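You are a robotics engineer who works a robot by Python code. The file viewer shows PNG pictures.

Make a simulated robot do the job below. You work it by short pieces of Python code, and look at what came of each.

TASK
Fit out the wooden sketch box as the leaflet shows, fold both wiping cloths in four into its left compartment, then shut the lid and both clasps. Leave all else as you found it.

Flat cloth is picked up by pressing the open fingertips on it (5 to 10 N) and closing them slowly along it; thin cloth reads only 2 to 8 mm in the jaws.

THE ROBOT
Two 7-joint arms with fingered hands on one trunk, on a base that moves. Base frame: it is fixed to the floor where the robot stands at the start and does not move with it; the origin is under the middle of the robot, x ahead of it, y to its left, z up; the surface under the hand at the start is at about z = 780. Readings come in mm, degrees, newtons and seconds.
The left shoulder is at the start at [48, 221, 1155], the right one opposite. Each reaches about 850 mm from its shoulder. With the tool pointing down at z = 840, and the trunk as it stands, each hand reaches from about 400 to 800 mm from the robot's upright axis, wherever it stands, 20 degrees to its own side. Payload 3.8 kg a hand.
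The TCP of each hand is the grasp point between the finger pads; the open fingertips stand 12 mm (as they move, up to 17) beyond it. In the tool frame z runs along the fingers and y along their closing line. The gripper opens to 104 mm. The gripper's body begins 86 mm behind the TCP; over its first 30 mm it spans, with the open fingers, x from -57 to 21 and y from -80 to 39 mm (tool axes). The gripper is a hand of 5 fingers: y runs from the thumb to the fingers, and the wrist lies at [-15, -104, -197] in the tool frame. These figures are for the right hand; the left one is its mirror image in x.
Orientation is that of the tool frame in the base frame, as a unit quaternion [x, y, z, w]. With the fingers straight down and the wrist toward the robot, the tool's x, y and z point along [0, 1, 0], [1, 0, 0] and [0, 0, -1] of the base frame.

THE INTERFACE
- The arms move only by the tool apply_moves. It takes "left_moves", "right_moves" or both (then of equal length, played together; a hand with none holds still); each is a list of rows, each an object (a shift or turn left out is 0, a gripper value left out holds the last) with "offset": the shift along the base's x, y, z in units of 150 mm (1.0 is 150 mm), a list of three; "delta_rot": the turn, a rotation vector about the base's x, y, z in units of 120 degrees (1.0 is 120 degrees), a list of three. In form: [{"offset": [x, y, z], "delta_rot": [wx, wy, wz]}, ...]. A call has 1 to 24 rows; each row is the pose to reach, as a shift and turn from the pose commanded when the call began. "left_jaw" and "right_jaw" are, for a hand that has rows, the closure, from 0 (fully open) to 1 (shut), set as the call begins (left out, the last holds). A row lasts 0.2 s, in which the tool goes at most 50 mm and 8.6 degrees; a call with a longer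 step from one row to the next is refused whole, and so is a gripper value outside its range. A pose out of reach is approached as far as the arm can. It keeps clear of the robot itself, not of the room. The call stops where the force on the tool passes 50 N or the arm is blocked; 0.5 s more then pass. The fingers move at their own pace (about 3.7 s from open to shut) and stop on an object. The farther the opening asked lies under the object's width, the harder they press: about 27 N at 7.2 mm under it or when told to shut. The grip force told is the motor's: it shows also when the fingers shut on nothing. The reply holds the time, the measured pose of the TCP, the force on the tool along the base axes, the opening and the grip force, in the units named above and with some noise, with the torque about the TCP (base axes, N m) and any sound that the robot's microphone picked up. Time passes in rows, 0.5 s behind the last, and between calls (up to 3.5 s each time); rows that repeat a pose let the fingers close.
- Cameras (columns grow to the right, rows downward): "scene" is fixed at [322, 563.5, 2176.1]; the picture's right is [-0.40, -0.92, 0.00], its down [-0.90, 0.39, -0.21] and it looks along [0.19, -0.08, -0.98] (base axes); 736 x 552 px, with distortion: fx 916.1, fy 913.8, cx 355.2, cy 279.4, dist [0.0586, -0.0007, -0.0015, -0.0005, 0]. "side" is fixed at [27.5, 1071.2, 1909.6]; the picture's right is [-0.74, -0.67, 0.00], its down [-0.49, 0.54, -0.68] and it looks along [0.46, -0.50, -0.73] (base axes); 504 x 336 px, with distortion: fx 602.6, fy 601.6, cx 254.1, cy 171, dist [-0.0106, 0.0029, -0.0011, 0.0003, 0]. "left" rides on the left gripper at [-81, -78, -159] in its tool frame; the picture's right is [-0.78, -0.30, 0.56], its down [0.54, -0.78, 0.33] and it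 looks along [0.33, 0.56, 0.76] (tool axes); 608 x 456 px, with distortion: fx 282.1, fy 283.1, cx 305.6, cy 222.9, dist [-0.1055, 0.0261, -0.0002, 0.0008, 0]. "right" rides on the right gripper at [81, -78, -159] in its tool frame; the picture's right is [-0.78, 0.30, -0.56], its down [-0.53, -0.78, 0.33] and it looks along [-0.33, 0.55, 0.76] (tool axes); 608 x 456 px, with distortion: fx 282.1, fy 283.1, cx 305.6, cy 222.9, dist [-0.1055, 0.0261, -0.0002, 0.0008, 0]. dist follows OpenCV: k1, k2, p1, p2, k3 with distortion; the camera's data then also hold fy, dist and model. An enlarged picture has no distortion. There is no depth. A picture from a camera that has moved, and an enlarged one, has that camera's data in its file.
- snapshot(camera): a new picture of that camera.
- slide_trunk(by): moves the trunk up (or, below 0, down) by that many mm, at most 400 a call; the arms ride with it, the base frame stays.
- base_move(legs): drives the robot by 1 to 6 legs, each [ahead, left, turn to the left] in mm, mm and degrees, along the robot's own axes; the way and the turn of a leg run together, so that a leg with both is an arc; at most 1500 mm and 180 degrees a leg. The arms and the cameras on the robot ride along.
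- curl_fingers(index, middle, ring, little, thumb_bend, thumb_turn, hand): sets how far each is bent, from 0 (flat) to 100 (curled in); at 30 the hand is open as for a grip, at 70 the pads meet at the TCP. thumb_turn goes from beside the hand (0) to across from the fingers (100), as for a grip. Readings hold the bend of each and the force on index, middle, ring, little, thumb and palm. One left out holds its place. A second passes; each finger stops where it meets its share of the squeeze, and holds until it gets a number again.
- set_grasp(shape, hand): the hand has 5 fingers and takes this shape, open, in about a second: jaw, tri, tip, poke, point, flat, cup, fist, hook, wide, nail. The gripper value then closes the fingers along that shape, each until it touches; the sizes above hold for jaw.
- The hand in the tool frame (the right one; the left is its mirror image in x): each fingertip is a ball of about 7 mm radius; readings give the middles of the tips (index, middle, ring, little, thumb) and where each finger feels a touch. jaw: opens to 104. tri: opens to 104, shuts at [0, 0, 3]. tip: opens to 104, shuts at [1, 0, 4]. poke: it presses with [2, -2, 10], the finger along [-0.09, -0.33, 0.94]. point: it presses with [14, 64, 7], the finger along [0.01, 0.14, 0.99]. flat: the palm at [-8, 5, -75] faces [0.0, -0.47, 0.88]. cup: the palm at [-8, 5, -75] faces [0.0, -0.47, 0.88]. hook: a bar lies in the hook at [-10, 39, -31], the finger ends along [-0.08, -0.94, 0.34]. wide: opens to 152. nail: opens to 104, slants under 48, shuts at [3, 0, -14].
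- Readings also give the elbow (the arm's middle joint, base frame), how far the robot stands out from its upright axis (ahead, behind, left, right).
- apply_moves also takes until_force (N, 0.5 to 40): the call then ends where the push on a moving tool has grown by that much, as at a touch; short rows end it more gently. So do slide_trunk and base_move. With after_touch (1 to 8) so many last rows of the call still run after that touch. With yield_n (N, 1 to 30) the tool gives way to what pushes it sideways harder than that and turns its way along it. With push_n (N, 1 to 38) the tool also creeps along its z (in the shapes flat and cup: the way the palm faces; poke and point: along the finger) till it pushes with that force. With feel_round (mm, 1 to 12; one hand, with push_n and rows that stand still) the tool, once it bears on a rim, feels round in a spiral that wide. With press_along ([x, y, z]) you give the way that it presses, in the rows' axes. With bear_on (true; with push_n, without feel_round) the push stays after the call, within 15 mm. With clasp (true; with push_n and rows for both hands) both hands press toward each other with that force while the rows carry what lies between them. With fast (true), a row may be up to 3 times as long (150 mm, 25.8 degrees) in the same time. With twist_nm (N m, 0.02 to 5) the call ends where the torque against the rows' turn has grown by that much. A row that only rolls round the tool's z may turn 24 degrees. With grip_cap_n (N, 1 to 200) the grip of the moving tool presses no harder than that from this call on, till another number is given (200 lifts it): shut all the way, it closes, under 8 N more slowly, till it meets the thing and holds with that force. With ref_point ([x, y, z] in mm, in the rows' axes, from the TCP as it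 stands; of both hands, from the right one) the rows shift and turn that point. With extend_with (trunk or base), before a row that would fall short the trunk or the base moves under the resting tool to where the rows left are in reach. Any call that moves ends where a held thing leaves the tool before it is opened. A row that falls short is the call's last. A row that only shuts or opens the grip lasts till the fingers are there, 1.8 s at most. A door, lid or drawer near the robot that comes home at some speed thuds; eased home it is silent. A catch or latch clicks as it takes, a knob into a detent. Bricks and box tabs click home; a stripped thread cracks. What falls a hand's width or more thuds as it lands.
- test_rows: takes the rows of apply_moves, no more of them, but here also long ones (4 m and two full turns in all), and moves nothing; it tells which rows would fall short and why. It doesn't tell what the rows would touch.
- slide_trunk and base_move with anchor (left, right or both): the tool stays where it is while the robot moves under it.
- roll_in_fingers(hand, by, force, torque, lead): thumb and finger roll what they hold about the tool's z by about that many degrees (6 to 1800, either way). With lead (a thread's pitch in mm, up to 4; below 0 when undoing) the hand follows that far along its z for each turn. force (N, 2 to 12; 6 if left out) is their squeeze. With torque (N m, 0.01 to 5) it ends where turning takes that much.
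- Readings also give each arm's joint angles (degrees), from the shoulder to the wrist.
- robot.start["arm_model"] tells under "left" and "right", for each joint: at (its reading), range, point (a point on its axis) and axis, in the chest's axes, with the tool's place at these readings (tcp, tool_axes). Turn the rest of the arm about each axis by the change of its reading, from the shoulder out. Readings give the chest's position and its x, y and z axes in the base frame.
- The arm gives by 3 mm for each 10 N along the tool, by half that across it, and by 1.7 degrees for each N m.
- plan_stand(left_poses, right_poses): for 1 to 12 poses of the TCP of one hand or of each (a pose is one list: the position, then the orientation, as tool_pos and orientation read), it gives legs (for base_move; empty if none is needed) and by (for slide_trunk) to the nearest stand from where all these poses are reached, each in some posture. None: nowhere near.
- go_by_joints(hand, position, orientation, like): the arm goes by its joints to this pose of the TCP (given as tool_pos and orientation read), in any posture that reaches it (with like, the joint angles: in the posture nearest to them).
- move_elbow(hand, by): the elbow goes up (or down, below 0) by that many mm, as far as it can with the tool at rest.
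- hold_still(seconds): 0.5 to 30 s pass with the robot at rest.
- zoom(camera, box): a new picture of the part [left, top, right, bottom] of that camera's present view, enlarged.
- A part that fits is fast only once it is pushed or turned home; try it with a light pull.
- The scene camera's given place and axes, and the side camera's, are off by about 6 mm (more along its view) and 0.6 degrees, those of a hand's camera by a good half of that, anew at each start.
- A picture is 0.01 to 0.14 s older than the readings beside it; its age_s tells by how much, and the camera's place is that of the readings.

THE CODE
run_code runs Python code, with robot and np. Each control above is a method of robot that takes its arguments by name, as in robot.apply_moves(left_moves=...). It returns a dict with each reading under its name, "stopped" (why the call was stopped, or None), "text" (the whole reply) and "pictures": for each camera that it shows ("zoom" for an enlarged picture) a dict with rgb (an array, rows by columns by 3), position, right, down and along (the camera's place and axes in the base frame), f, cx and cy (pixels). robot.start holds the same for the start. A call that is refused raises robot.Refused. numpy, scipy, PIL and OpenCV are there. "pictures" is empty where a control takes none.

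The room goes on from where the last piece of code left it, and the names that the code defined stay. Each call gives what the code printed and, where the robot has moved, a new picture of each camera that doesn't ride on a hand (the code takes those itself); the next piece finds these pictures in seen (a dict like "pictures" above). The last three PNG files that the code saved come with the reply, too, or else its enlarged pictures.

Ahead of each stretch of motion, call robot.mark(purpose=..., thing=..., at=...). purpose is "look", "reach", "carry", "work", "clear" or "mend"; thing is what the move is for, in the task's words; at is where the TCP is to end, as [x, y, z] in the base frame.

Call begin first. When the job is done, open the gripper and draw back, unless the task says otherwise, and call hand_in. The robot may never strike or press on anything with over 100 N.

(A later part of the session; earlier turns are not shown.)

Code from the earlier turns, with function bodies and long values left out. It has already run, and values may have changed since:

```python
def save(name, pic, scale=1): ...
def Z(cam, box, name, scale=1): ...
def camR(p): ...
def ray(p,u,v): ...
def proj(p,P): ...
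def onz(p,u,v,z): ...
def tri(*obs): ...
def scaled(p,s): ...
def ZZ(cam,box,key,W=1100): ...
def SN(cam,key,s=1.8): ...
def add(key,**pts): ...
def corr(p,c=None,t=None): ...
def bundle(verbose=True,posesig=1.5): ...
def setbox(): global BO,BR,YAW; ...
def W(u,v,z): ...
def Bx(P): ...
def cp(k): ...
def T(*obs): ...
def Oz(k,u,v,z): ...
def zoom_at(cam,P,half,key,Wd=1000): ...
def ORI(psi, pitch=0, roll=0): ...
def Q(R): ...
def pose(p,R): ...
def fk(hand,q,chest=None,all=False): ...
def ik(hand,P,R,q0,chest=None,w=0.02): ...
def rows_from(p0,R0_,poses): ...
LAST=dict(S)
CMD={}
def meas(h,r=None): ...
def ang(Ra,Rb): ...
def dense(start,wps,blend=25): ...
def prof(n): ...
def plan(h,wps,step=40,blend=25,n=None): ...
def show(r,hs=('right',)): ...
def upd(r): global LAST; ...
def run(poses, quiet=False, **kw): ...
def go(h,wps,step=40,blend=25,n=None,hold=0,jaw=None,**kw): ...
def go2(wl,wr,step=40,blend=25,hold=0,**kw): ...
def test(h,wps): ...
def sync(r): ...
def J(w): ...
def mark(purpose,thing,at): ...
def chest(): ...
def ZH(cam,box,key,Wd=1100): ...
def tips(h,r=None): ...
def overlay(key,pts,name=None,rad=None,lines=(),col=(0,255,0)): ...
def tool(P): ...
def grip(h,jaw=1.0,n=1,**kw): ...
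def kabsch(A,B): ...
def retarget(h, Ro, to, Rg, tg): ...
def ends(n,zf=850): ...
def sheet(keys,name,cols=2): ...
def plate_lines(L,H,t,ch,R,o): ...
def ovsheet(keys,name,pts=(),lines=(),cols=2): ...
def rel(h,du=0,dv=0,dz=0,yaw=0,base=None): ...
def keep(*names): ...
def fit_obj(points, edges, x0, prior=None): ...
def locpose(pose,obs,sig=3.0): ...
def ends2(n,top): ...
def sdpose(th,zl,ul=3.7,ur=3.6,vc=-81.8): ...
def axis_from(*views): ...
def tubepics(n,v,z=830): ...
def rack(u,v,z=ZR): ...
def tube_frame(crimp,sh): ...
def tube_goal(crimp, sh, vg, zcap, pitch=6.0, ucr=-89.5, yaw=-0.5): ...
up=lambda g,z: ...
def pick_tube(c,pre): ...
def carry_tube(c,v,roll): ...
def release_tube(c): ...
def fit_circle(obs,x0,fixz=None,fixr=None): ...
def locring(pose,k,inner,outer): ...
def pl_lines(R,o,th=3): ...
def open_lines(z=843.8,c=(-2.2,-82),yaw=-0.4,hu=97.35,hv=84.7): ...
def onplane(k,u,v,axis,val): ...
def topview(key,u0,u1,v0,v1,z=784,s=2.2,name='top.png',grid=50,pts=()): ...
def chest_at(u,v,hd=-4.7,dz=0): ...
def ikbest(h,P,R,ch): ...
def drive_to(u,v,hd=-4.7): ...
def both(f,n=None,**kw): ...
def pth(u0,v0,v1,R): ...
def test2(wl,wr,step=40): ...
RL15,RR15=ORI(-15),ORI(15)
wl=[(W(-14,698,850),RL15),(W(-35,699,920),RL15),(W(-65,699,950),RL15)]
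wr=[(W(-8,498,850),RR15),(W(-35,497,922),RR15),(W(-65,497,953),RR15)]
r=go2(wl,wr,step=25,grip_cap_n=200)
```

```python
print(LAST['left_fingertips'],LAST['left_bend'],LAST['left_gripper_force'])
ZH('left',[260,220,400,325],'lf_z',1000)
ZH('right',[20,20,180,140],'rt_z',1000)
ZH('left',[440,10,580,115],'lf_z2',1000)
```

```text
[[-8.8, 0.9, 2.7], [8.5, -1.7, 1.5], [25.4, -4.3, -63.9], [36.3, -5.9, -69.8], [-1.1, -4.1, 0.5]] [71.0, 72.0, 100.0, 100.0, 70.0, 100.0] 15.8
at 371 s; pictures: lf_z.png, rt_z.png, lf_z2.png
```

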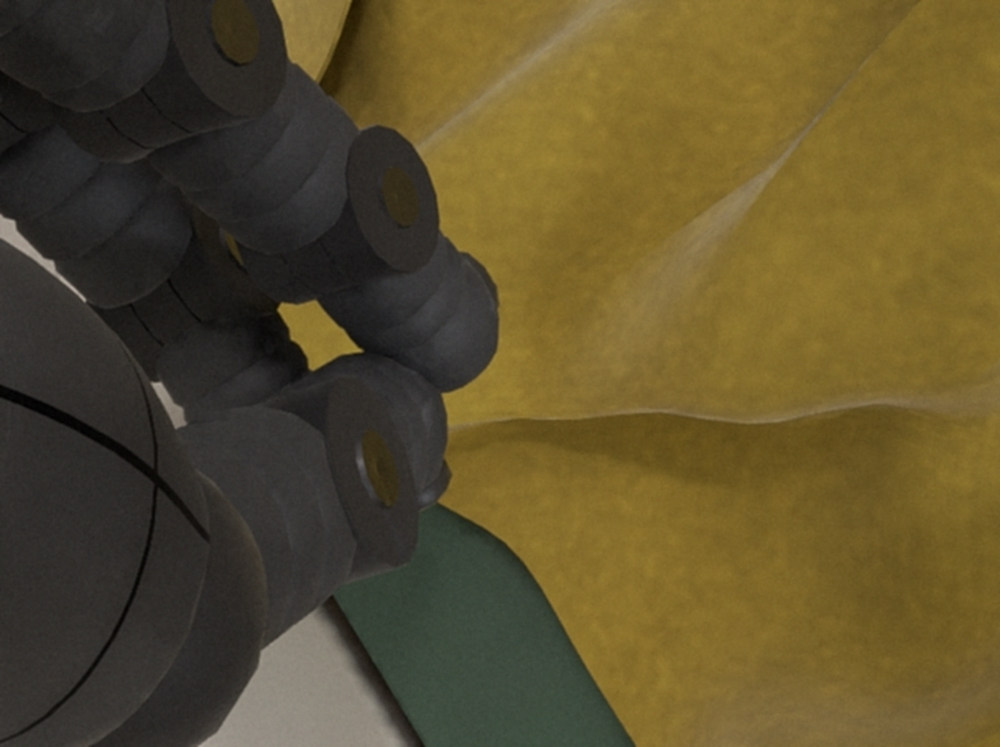

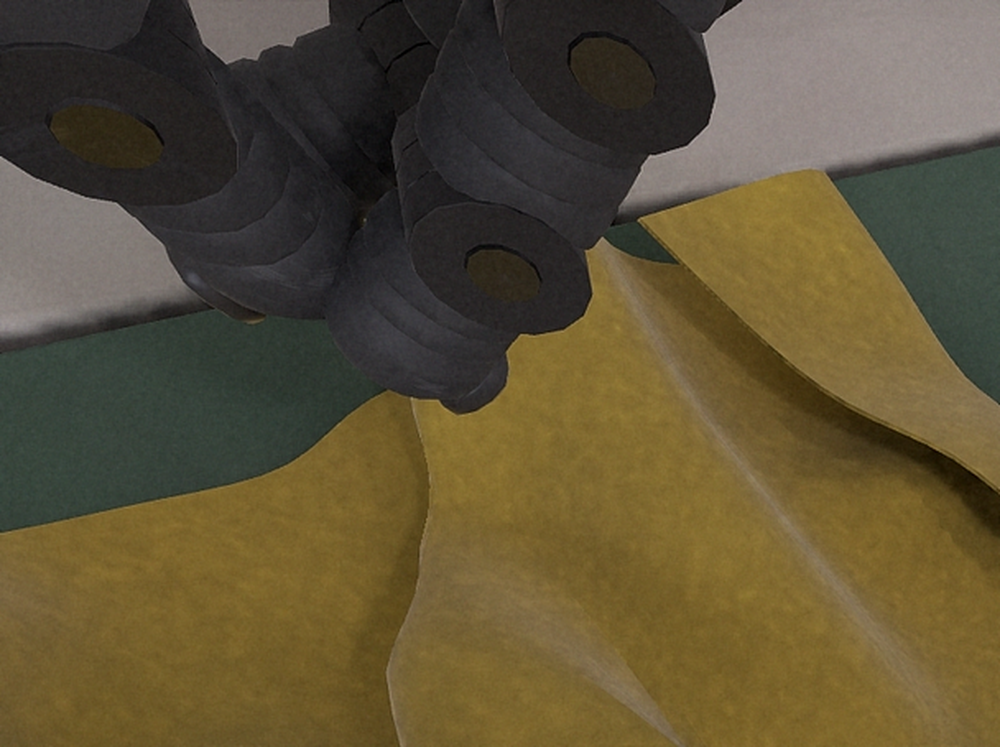

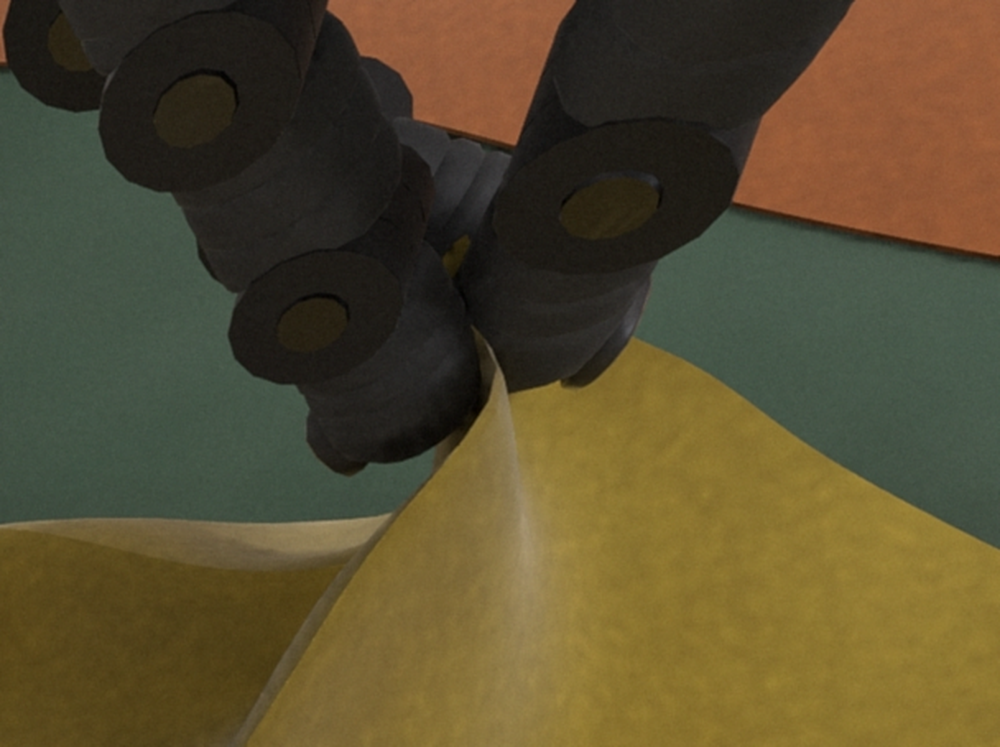

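```python
print(T(('lf_z',450,428),('rt_z',412,400)))
print(T(('lf_z',660,410),('rt_z',430,510)))
print(T(('lf_z',890,402),('rt_z',388,670)))
pts=[Bx(tips('left')[i]) for i in(0,1,4)]; print(pts)
b=topview('lf',-120,120,560,750,z=783,s=4,name='t2.png',grid=20,pts=pts)
c=topview('rt',-120,120,560,750,z=783,s=4,name='t3.png',grid=20,pts=pts)
a=topview('sc_z',-120,120,560,750,z=783,s=4,name='t1.png',grid=20,pts=pts)
```

```text
(array([ -0. , 705.7, 783.6]), [1.0, 1.0])
(array([-20.5, 680.3, 799.7]), [4.6, 4.6])
(array([-40.4, 660.3, 808.5]), [4.2, 4.2])
[array([-15.5, 689.2, 829.5]), array([-13.5, 706.5, 830.7]), array([-18.3, 697.9, 831.7])]
at 371 s; pictures: t2.png, t3.png, t1.png
```

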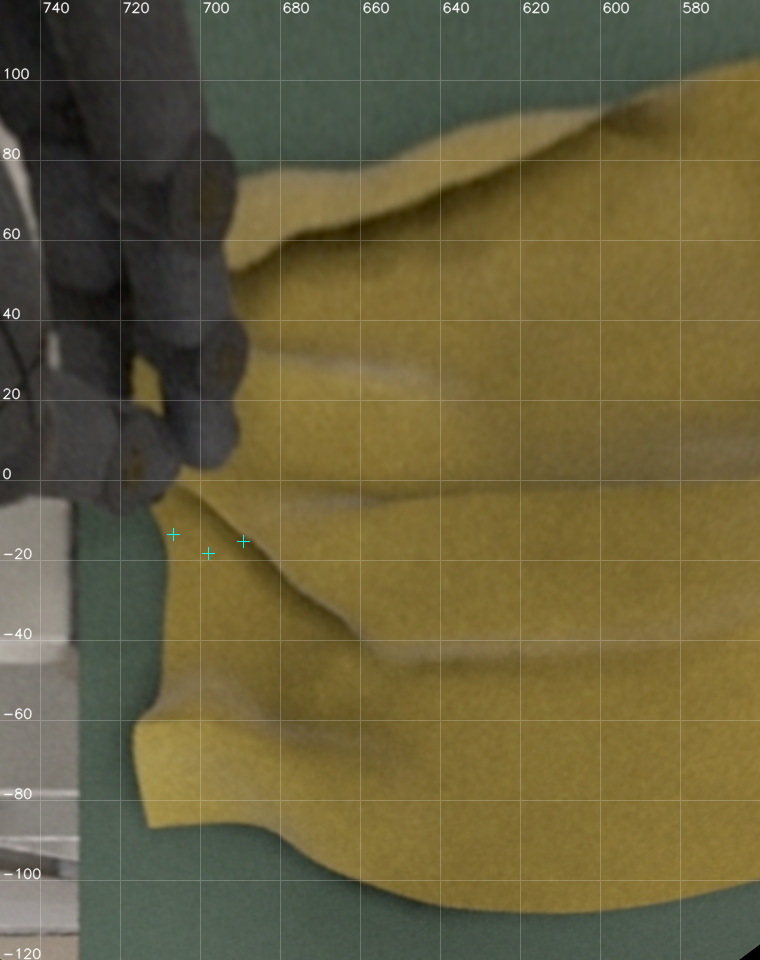

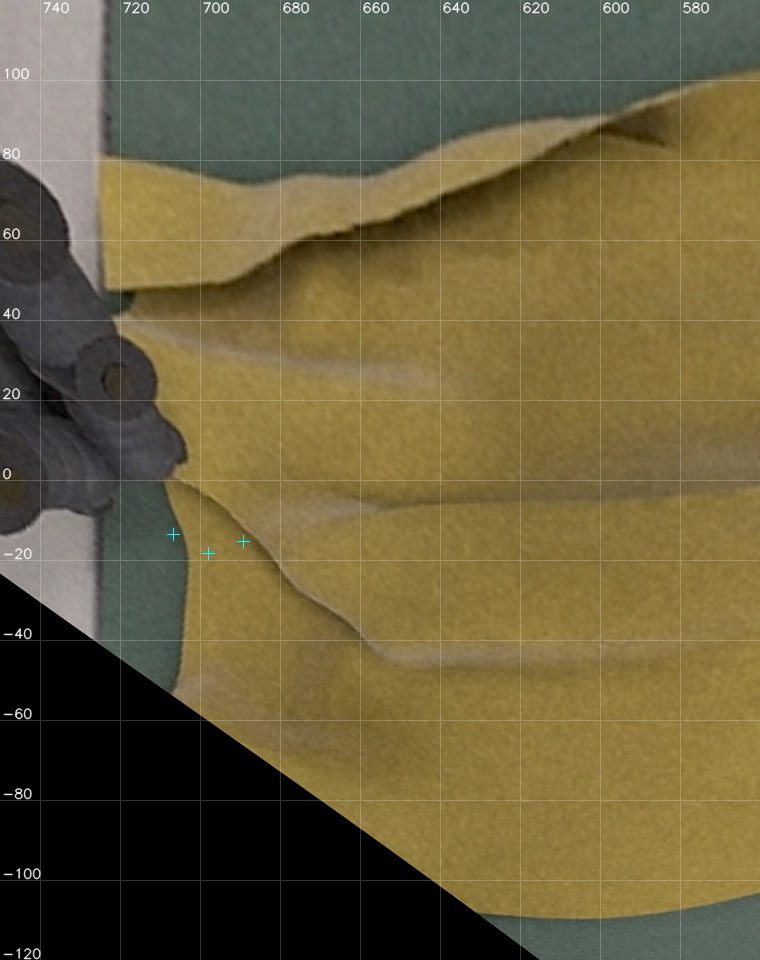

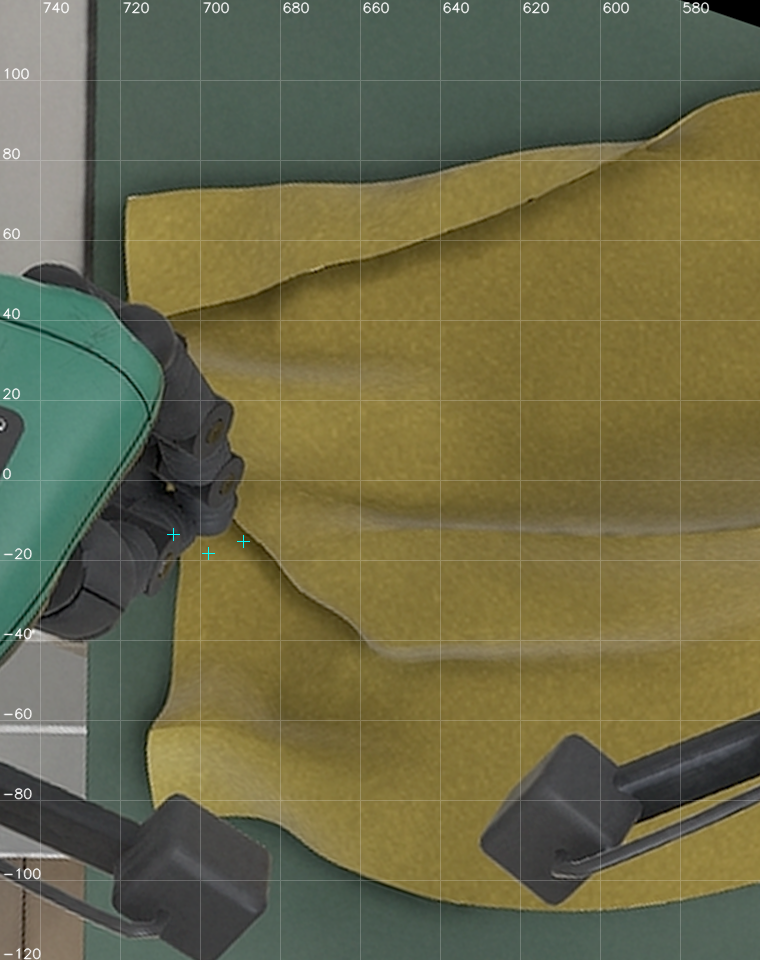

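```python
mark('mend','yellow cloth',W(-19,681,796))
r=go('left',[(W(-19,683,824),ORI(-28))],n=4,jaw=J(30))
r=go('left',[(W(-19,682,799),ORI(-28))],step=10)
q=SN('left','lf0',1.6)
r=run({'left':[CMD['left']]*4},push_n=5)
r=run({'left':[CMD['left']]*7},push_n=5,left_jaw=1.0,grip_cap_n=7.5); print(r['left_fingertips'])
ZH('left',[240,200,420,335],'lf_z',1000)
ZH('right',[0,20,180,155],'rt_z',1000)
```

```text
left box [-19.  682.6 824.5] err [-0.1 -0.4  0.5] [ 0.2 -0.  -0.2] F [0.  0.5 0.2] T [-0.07, 0.01, -0.04] w 29.2 g 0.0 ff [0.1, 0.0, 0.0, 0.1, 0.0, 0.0] q [37.6, 91.4, -28.0, 126.2, 82.3, -48.3, 9.2]
t 372.0 stopped None []
left box [-19.  682.  799.6] err [0.  0.  0.6] [ 0.   0.2 -0.2] F [-0.3 -0.2  0.3] T [0.03, -0.03, 0.01] w 29.2 g 0.0 ff [0.0, 0.1, 0.0, 0.1, 0.1, 0.0] q [35.5, 90.0, -30.0, 125.6, 78.4, -45.7, 9.9]
t 373.1 stopped None []
left box [-19.1 681.7 794.9] err [0. 0. 0.] [0. 0. 0.] F [-0.1  0.4  6.6] T [-0.09, -0.01, -0.04] w 29.6 g 0.0 ff [0.0, 0.0, 0.0, 0.1, 0.0, 0.0] q [34.9, 89.9, -30.4, 125.5, 77.4, -44.8, 10.2]
t 374.5 stopped None []
left box [-19.4 681.3 795.5] err [0. 0. 0.] [0. 0. 0.] F [-1.4 -1.5  5.2] T [-0.02, 0.02, -0.01] w 0.0 g 7.4 ff [0.1, 0.1, 0.1, 0.1, 0.9, 0.0] q [35.0, 89.8, -30.2, 125.6, 77.6, -45.2, 10.2]
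t 377.6 stopped None []
[[-8.2, 3.7, 5.6], [9.8, 4.4, 5.0], [24.5, -5.0, -64.7], [36.2, -5.8, -70.8], [-0.6, -11.3, 3.6]]
at 378 s; pictures: scene, side, lf0.png, lf_z.png, rt_z.png
```

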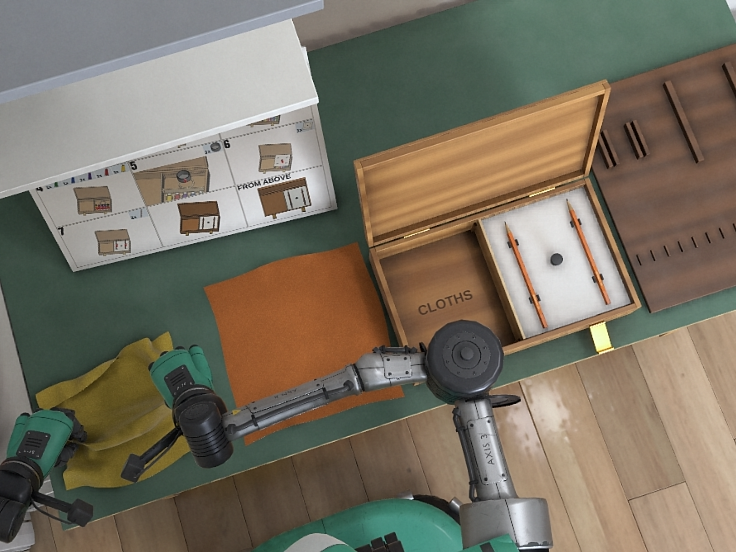

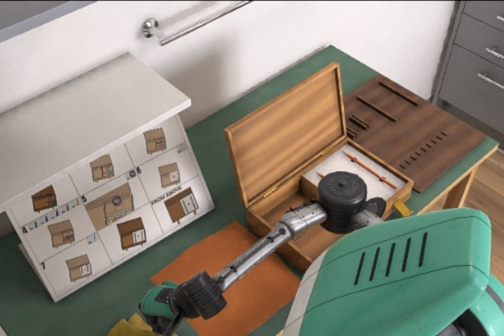

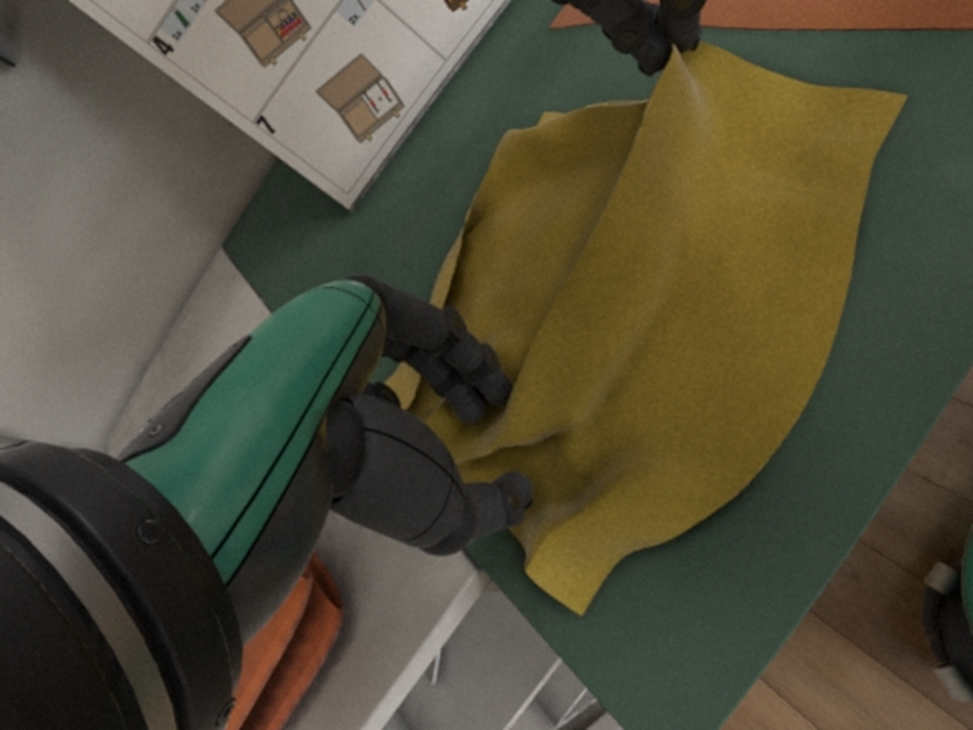

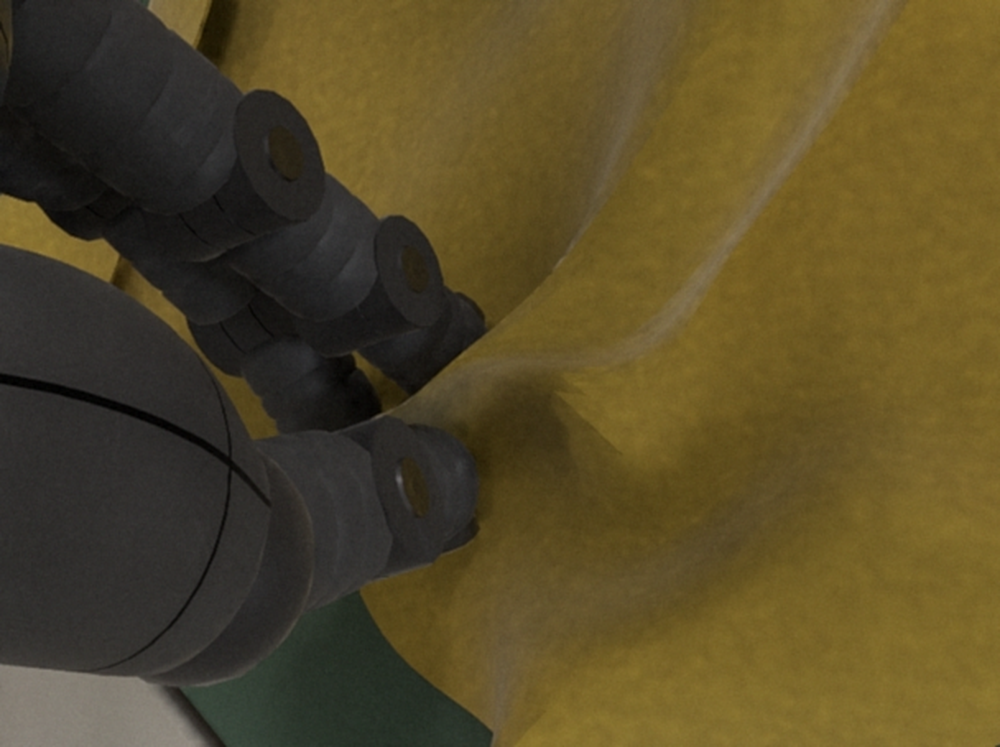

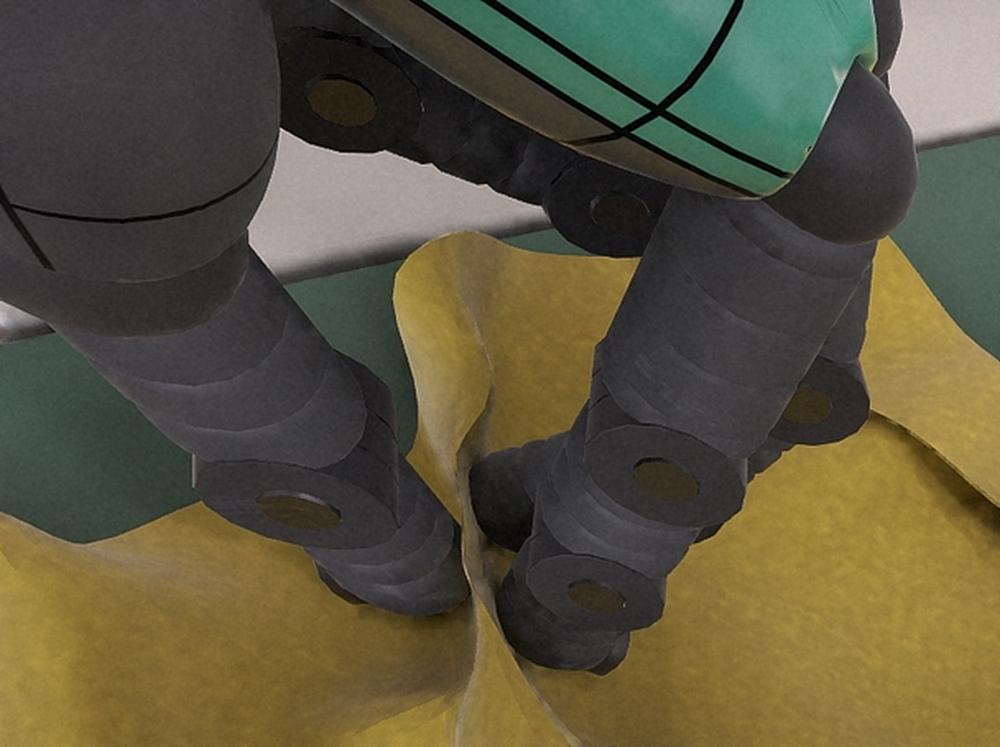

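```python
mark('work','yellow cloth',W(-65,497,953))
wl=[(W(-18,690,845),ORI(-24)),(W(-35,696,920),ORI(-20)),(W(-62,697,950),ORI(-18))]
wr=[(W(-10,498,858),RR15),(W(-35,498,924),RR15),(W(-62,498,953),RR15)]
r=go2(wl,wr,step=22,grip_cap_n=16); print(r['left_fingertips'],r['right_fingertips'])
zoom_at('scene',W(-50,590,880),140,'sc_z',1100)
q=SN('right','rt',1.6); q=SN('left','lf',1.6)
```

```text
left box [-62.1 696.  947.9] err [-0.2 -0.9 -2.1] [-0.3  0.1  0. ] F [-0.9 -6.   0.5] T [-0.1, -0.03, 0.01] w 0.0 g 15.7 ff [0.1, 0.1, 0.0, 0.0, 0.0, 0.1] q [52.4, 111.4, -24.7, 133.5, 102.4, -52.6, 16.9]
right box [-62.  499.  953.7] err [0.1 1.  0.7] [ 0.2 -0.1 -0.3] F [ 0.6  6.7 -0.7] T [0.02, -0.03, -0.1] w 0.0 g 16.3 ff [0.0, 0.1, 0.1, 0.0, 0.1, 0.1] q [107.8, 12.7, -75.0, 113.8, 61.3, -99.4, 80.9]
t 380.1 stopped None []
[[-11.1, 3.7, 5.3], [6.6, 4.9, 5.0], [24.9, -3.6, -65.9], [36.2, -5.8, -70.8], [0.1, -9.0, 4.1]] [[4.2, 2.2, 3.7], [-9.7, -0.3, 3.6], [-26.2, -3.5, -66.1], [-37.2, -4.6, -71.6], [-0.7, -9.9, 4.3]]
at 381 s; pictures: scene, side, sc_z.png, rt.png, lf.png
```

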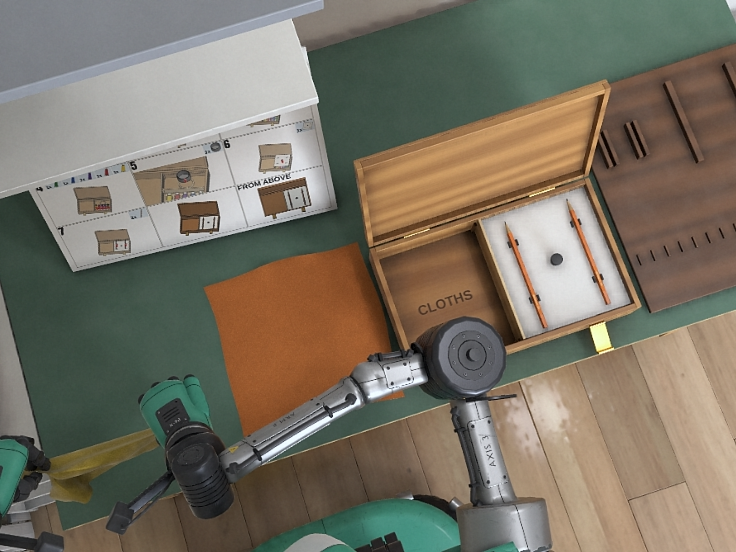

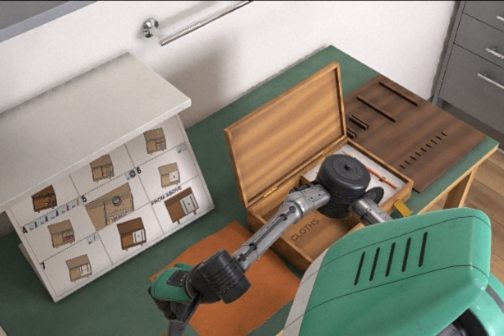

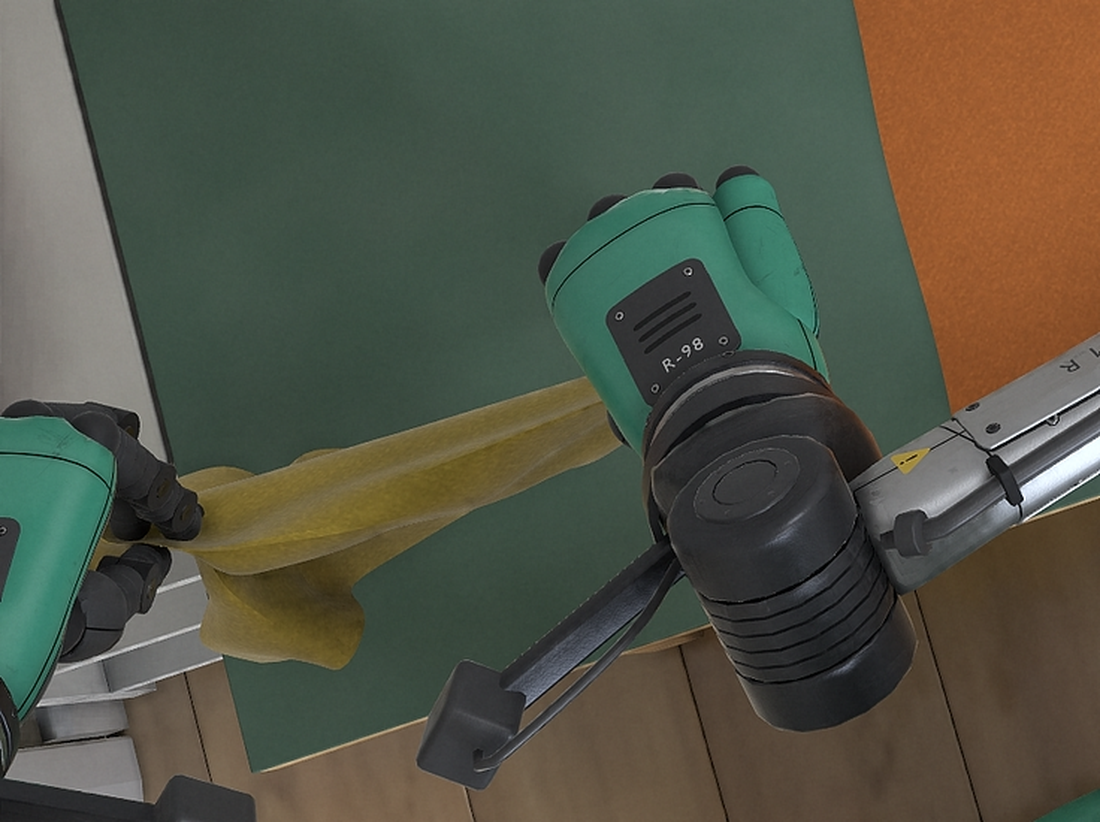

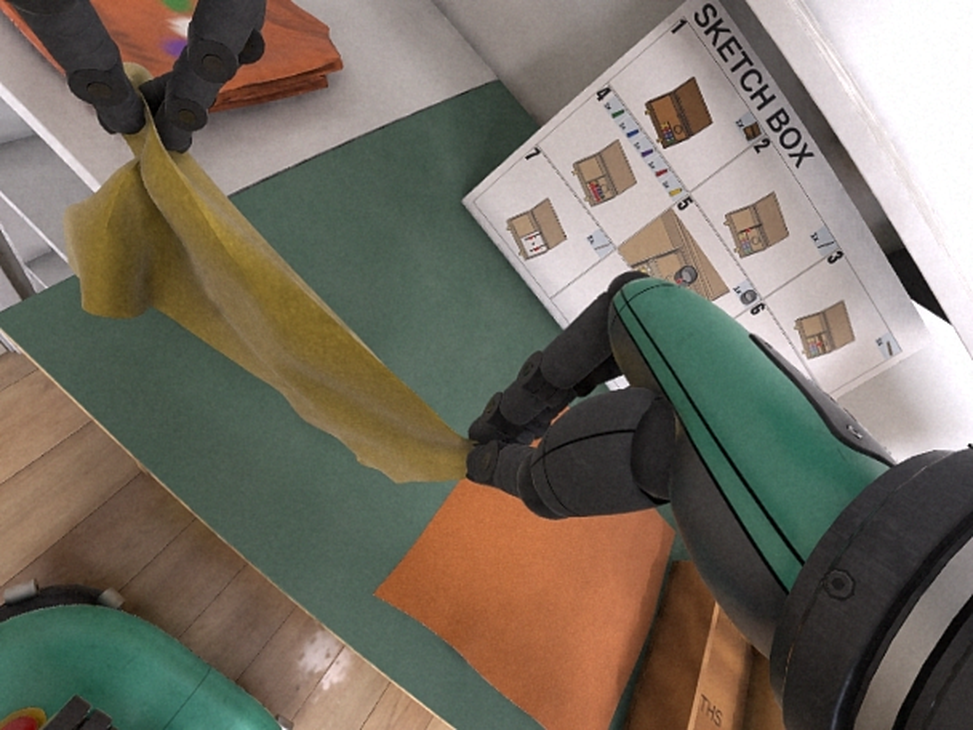

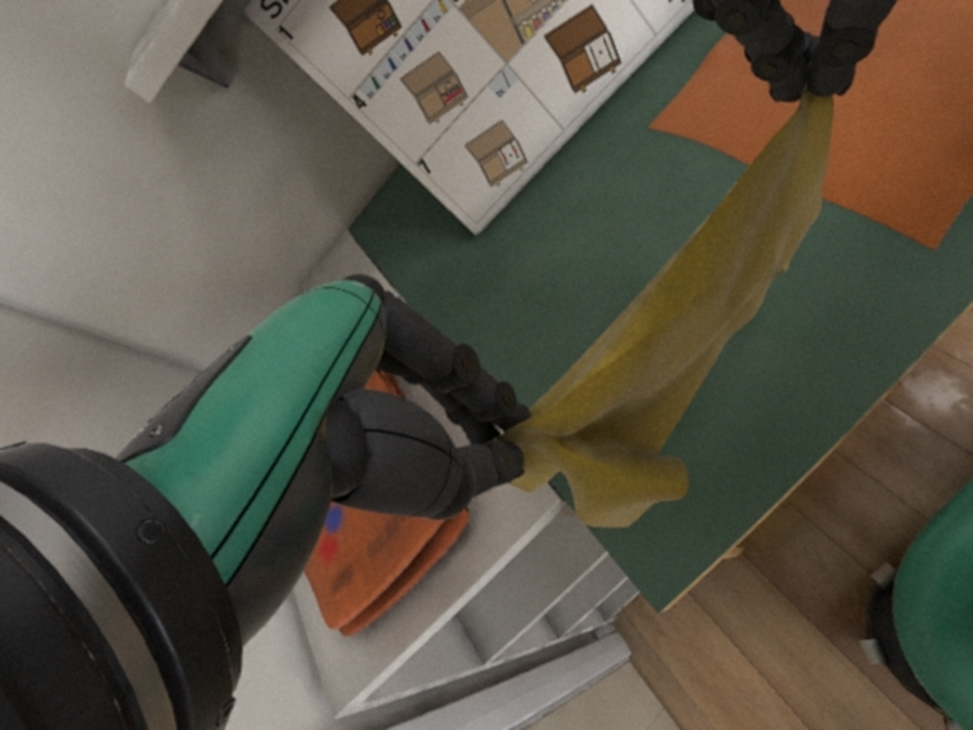

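```python
r=go2([(W(-62,692,950),ORI(-18))],[(W(-62,503,951),RR15)],n=2) if False else go2([(W(-62,692,950),ORI(-18))],[(W(-62,503,951),RR15)],step=4)
zoom_at('scene',W(-50,610,880),120,'sc_z',1100)
ZH('right',[10,20,330,320],'rt_z',1000)
ZH('left',[280,40,560,350],'lf_z',900)
```

```text
left box [-61.9 692.7 948.2] err [ 0.1  0.7 -1.8] [-0.2  0.  -0.1] F [-0.3 -0.4  0. ] T [-0.01, -0.03, -0.01] w 0.0 g 16.1 ff [0.0, 0.1, 0.1, 0.0, 0.1, 0.1] q [51.8, 110.8, -23.4, 133.8, 101.7, -53.4, 17.9]
right box [-62.4 501.9 951.9] err [-0.5 -1.1  0.9] [-0.1 -0.1 -0.3] F [ 0.   0.4 -0.3] T [0.02, -0.01, -0.01] w 0.0 g 16.1 ff [0.0, 0.0, 0.0, 0.1, 0.1, 0.0] q [110.2, 12.4, -76.9, 113.1, 62.9, -97.8, 81.9]
t 383.0 stopped None []
at 384 s; pictures: scene, side, sc_z.png, rt_z.png, lf_z.png
```

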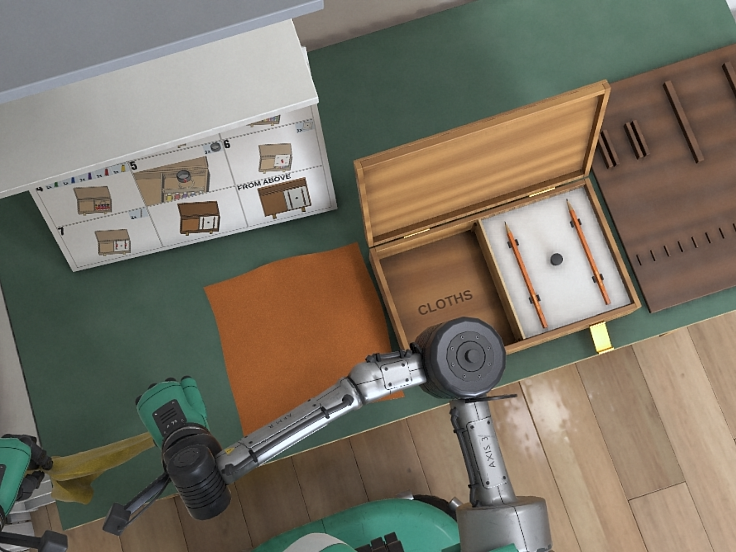

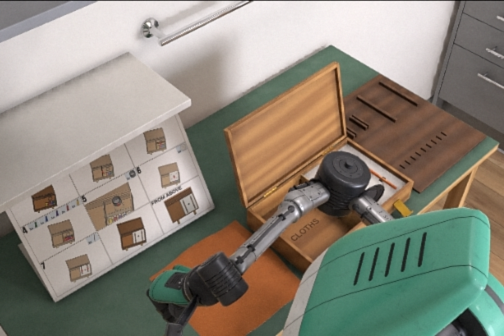

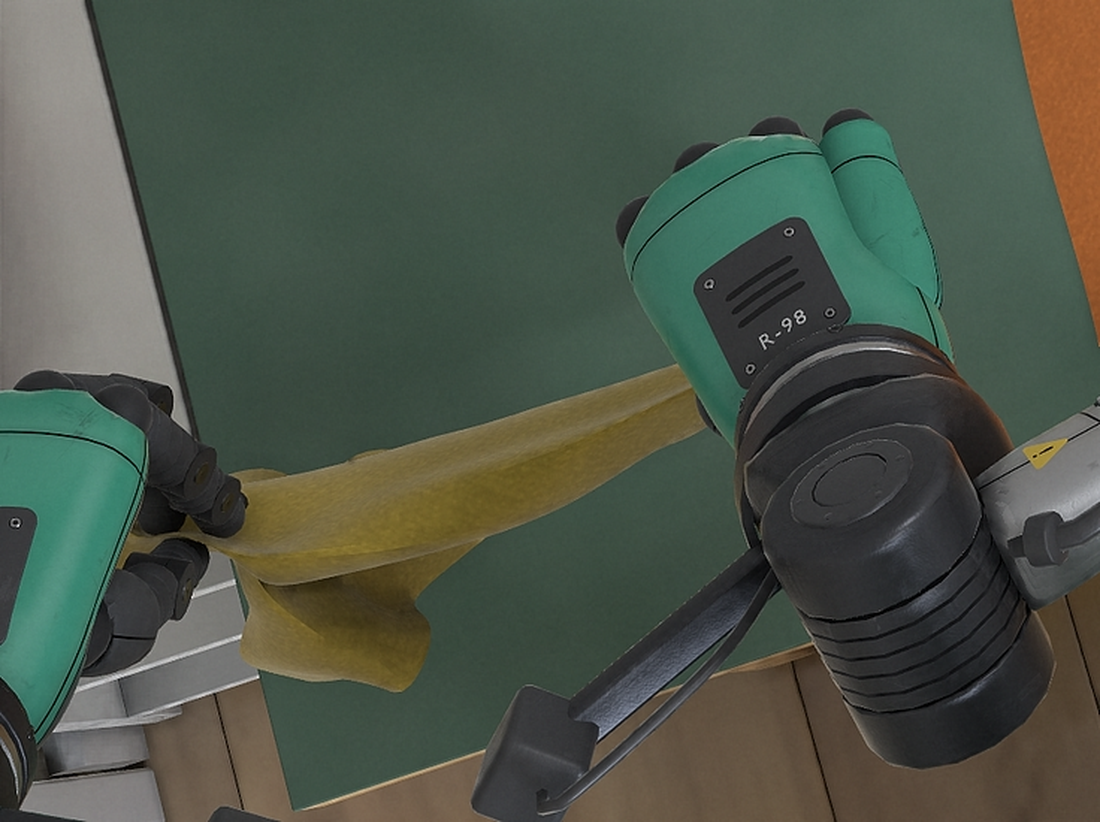

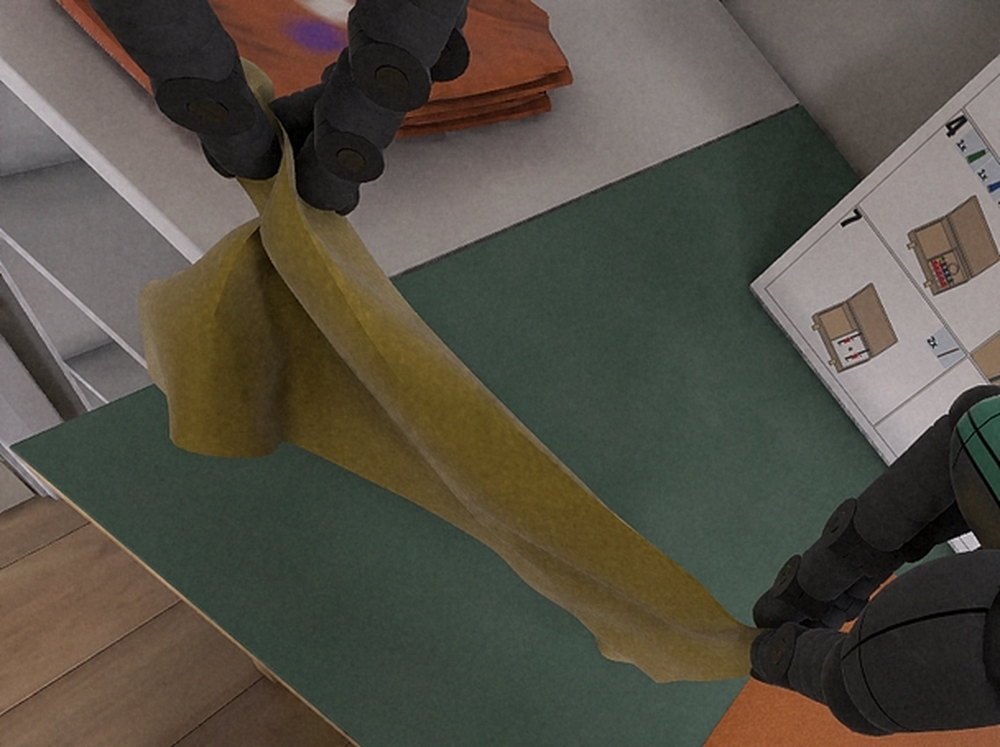

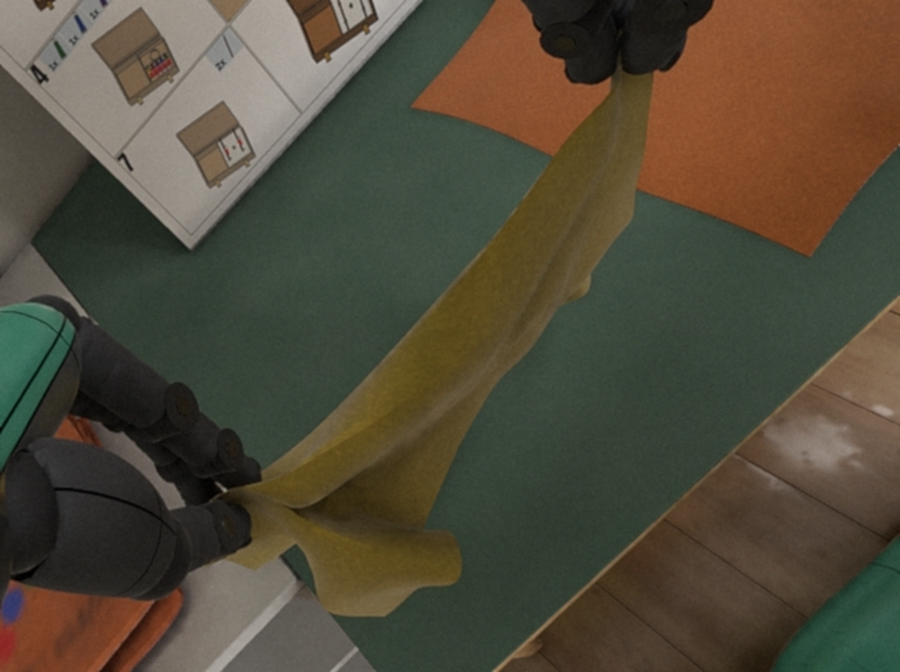

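```python
mark('work','yellow cloth',W(98,502,800))
wl=[(W(-50,691,922),ORI(-18)),(W(30,690,855),ORI(-16)),(W(85,690,812),RL15),(W(98,690,803),RL15)]
wr=[(W(-50,501,922),RR15),(W(30,500,853),RR15),(W(85,500,809),RR15),(W(98,500,799),RR15)]
r=go2(wl,wr,step=18)
zoom_at('scene',W(30,600,790),130,'sc_z',1100)
q=SN('right','rt',1.6); q=SN('left','lf',1.6)
keep('sc_z.png','rt.png','lf.png')
```

```text
left box [ 98.4 690.1 800.8] err [ 0.5  0.  -2.2] [-0.  -0.2 -0.1] F [-0.8 -0.8  0.7] T [-0.06, -0.05, 0.0] w 0.0 g 16.1 ff [0.0, 0.1, 0.0, 0.0, 0.0, 0.0] q [50.4, 57.8, -30.2, 103.3, 58.4, -68.1, 12.9]
right box [ 97.3 500.2 799. ] err [-0.7  0.2  0. ] [-0.   0.2 -0.2] F [ 0.1  1.2 -0.3] T [-0.01, 0.0, -0.05] w 0.0 g 15.7 ff [0.1, 0.0, 0.0, 0.0, 0.0, 0.1] q [97.2, 10.7, -89.5, 84.2, 49.2, -70.8, 65.8]
t 387.1 stopped None []
at 387 s; pictures: scene, side, sc_z.png, rt.png, lf.png
```

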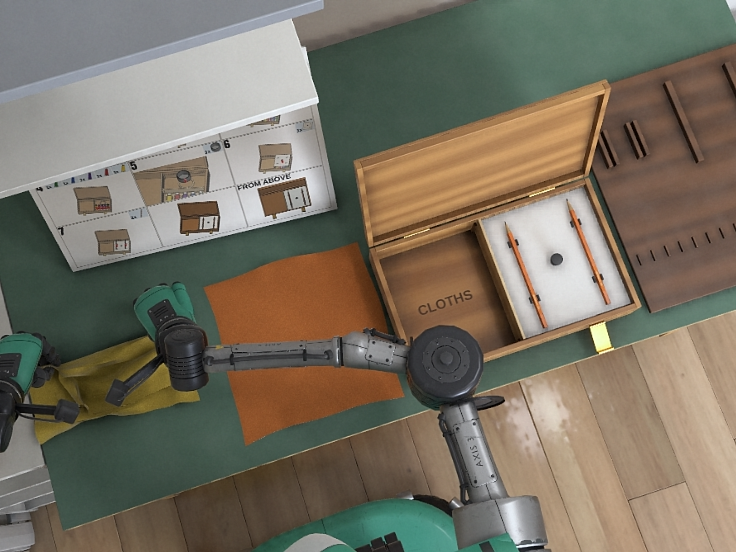

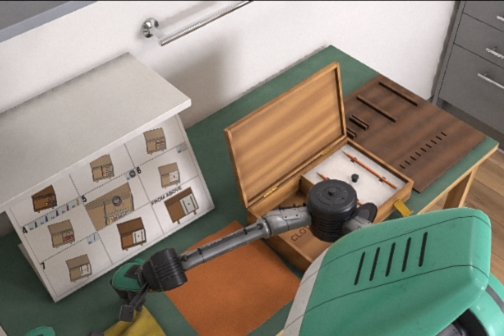

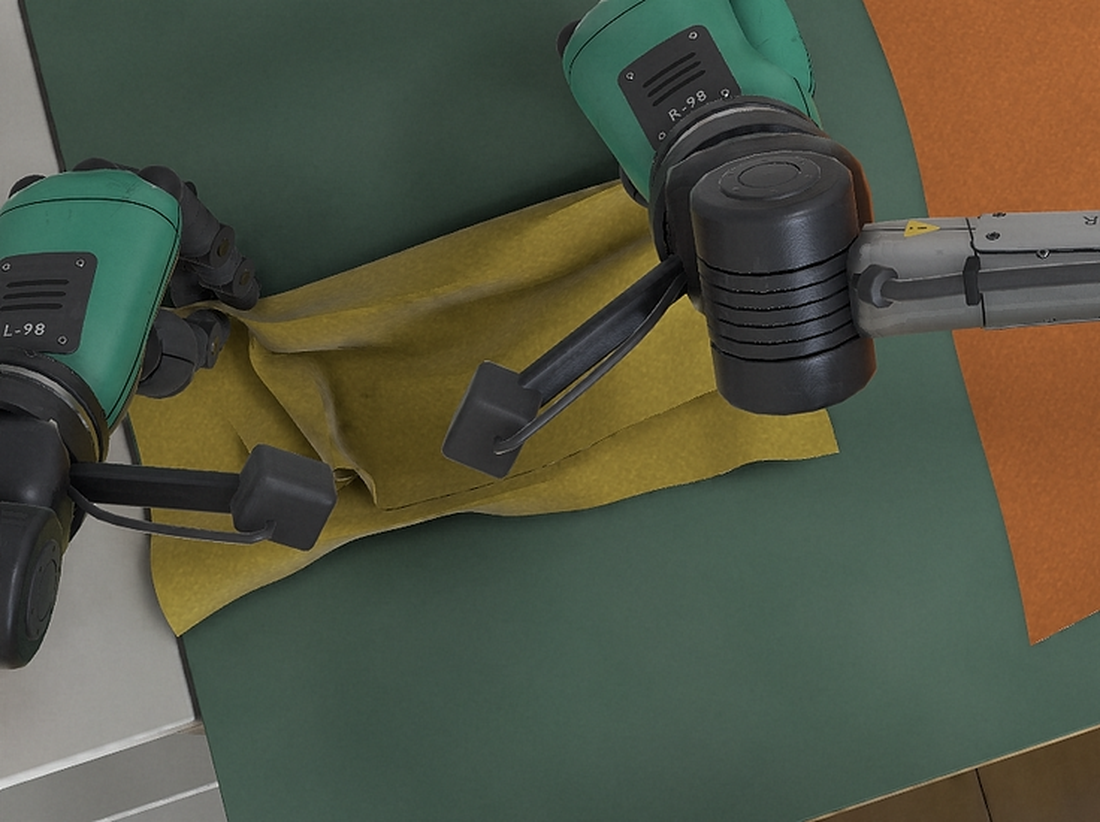

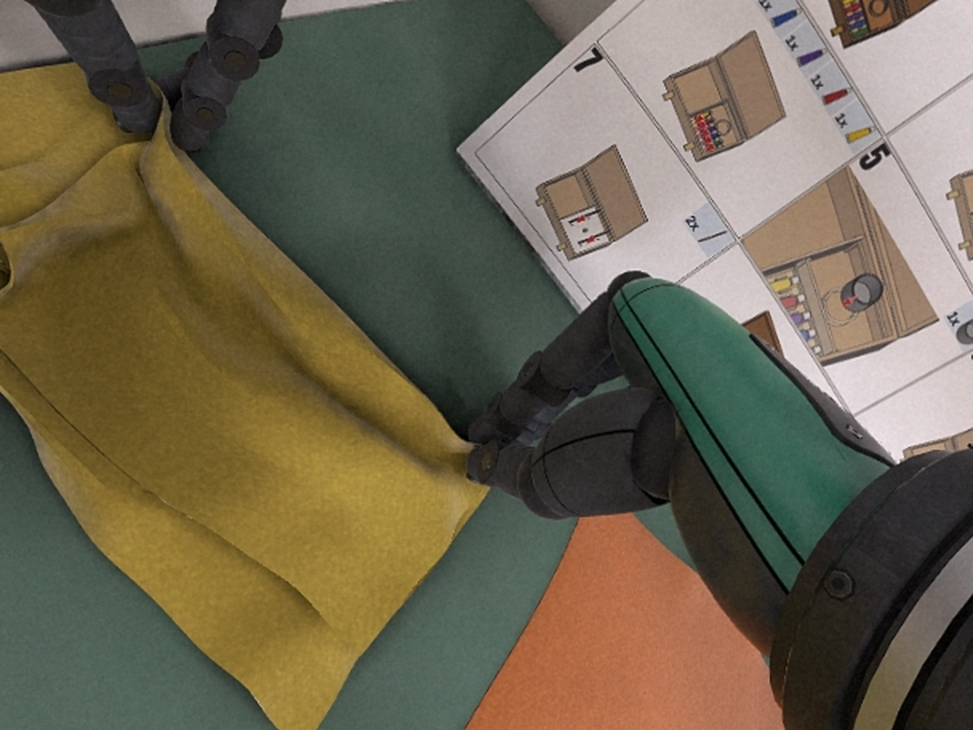

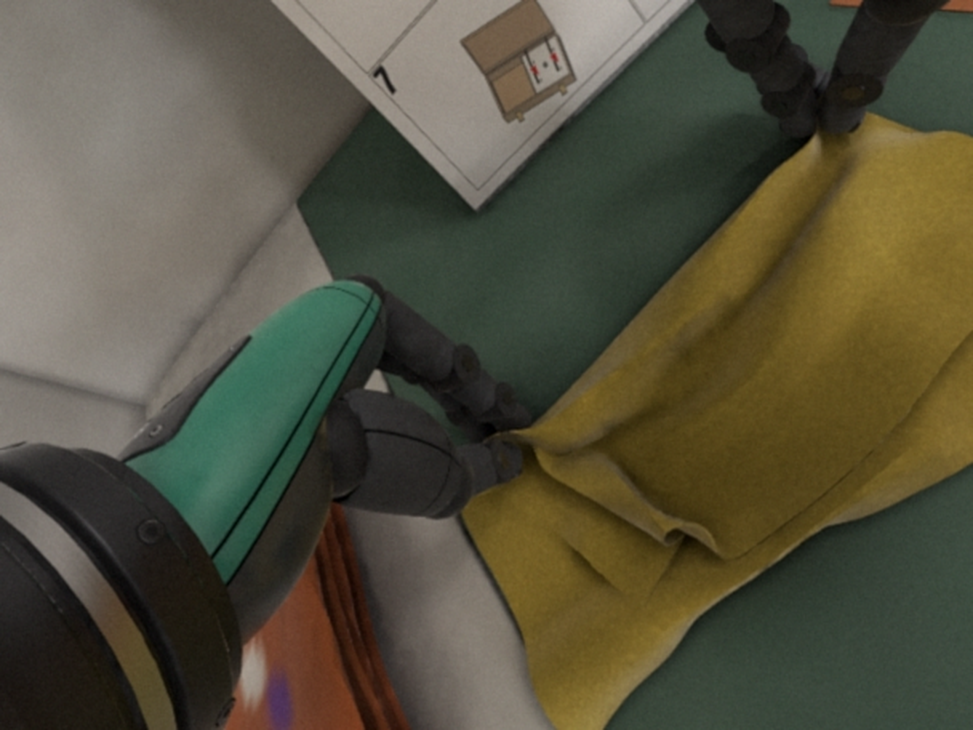

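```python
a=topview('sc_z',-80,140,440,760,z=784,s=3.2,name='t1.png',grid=20)
b=topview('lf',-80,140,440,760,z=784,s=3.2,name='t2.png',grid=20)
ZH('left',[280,240,480,400],'lf_z',1000)
```

```text
at 387 s; pictures: t1.png, t2.png, lf_z.png
```

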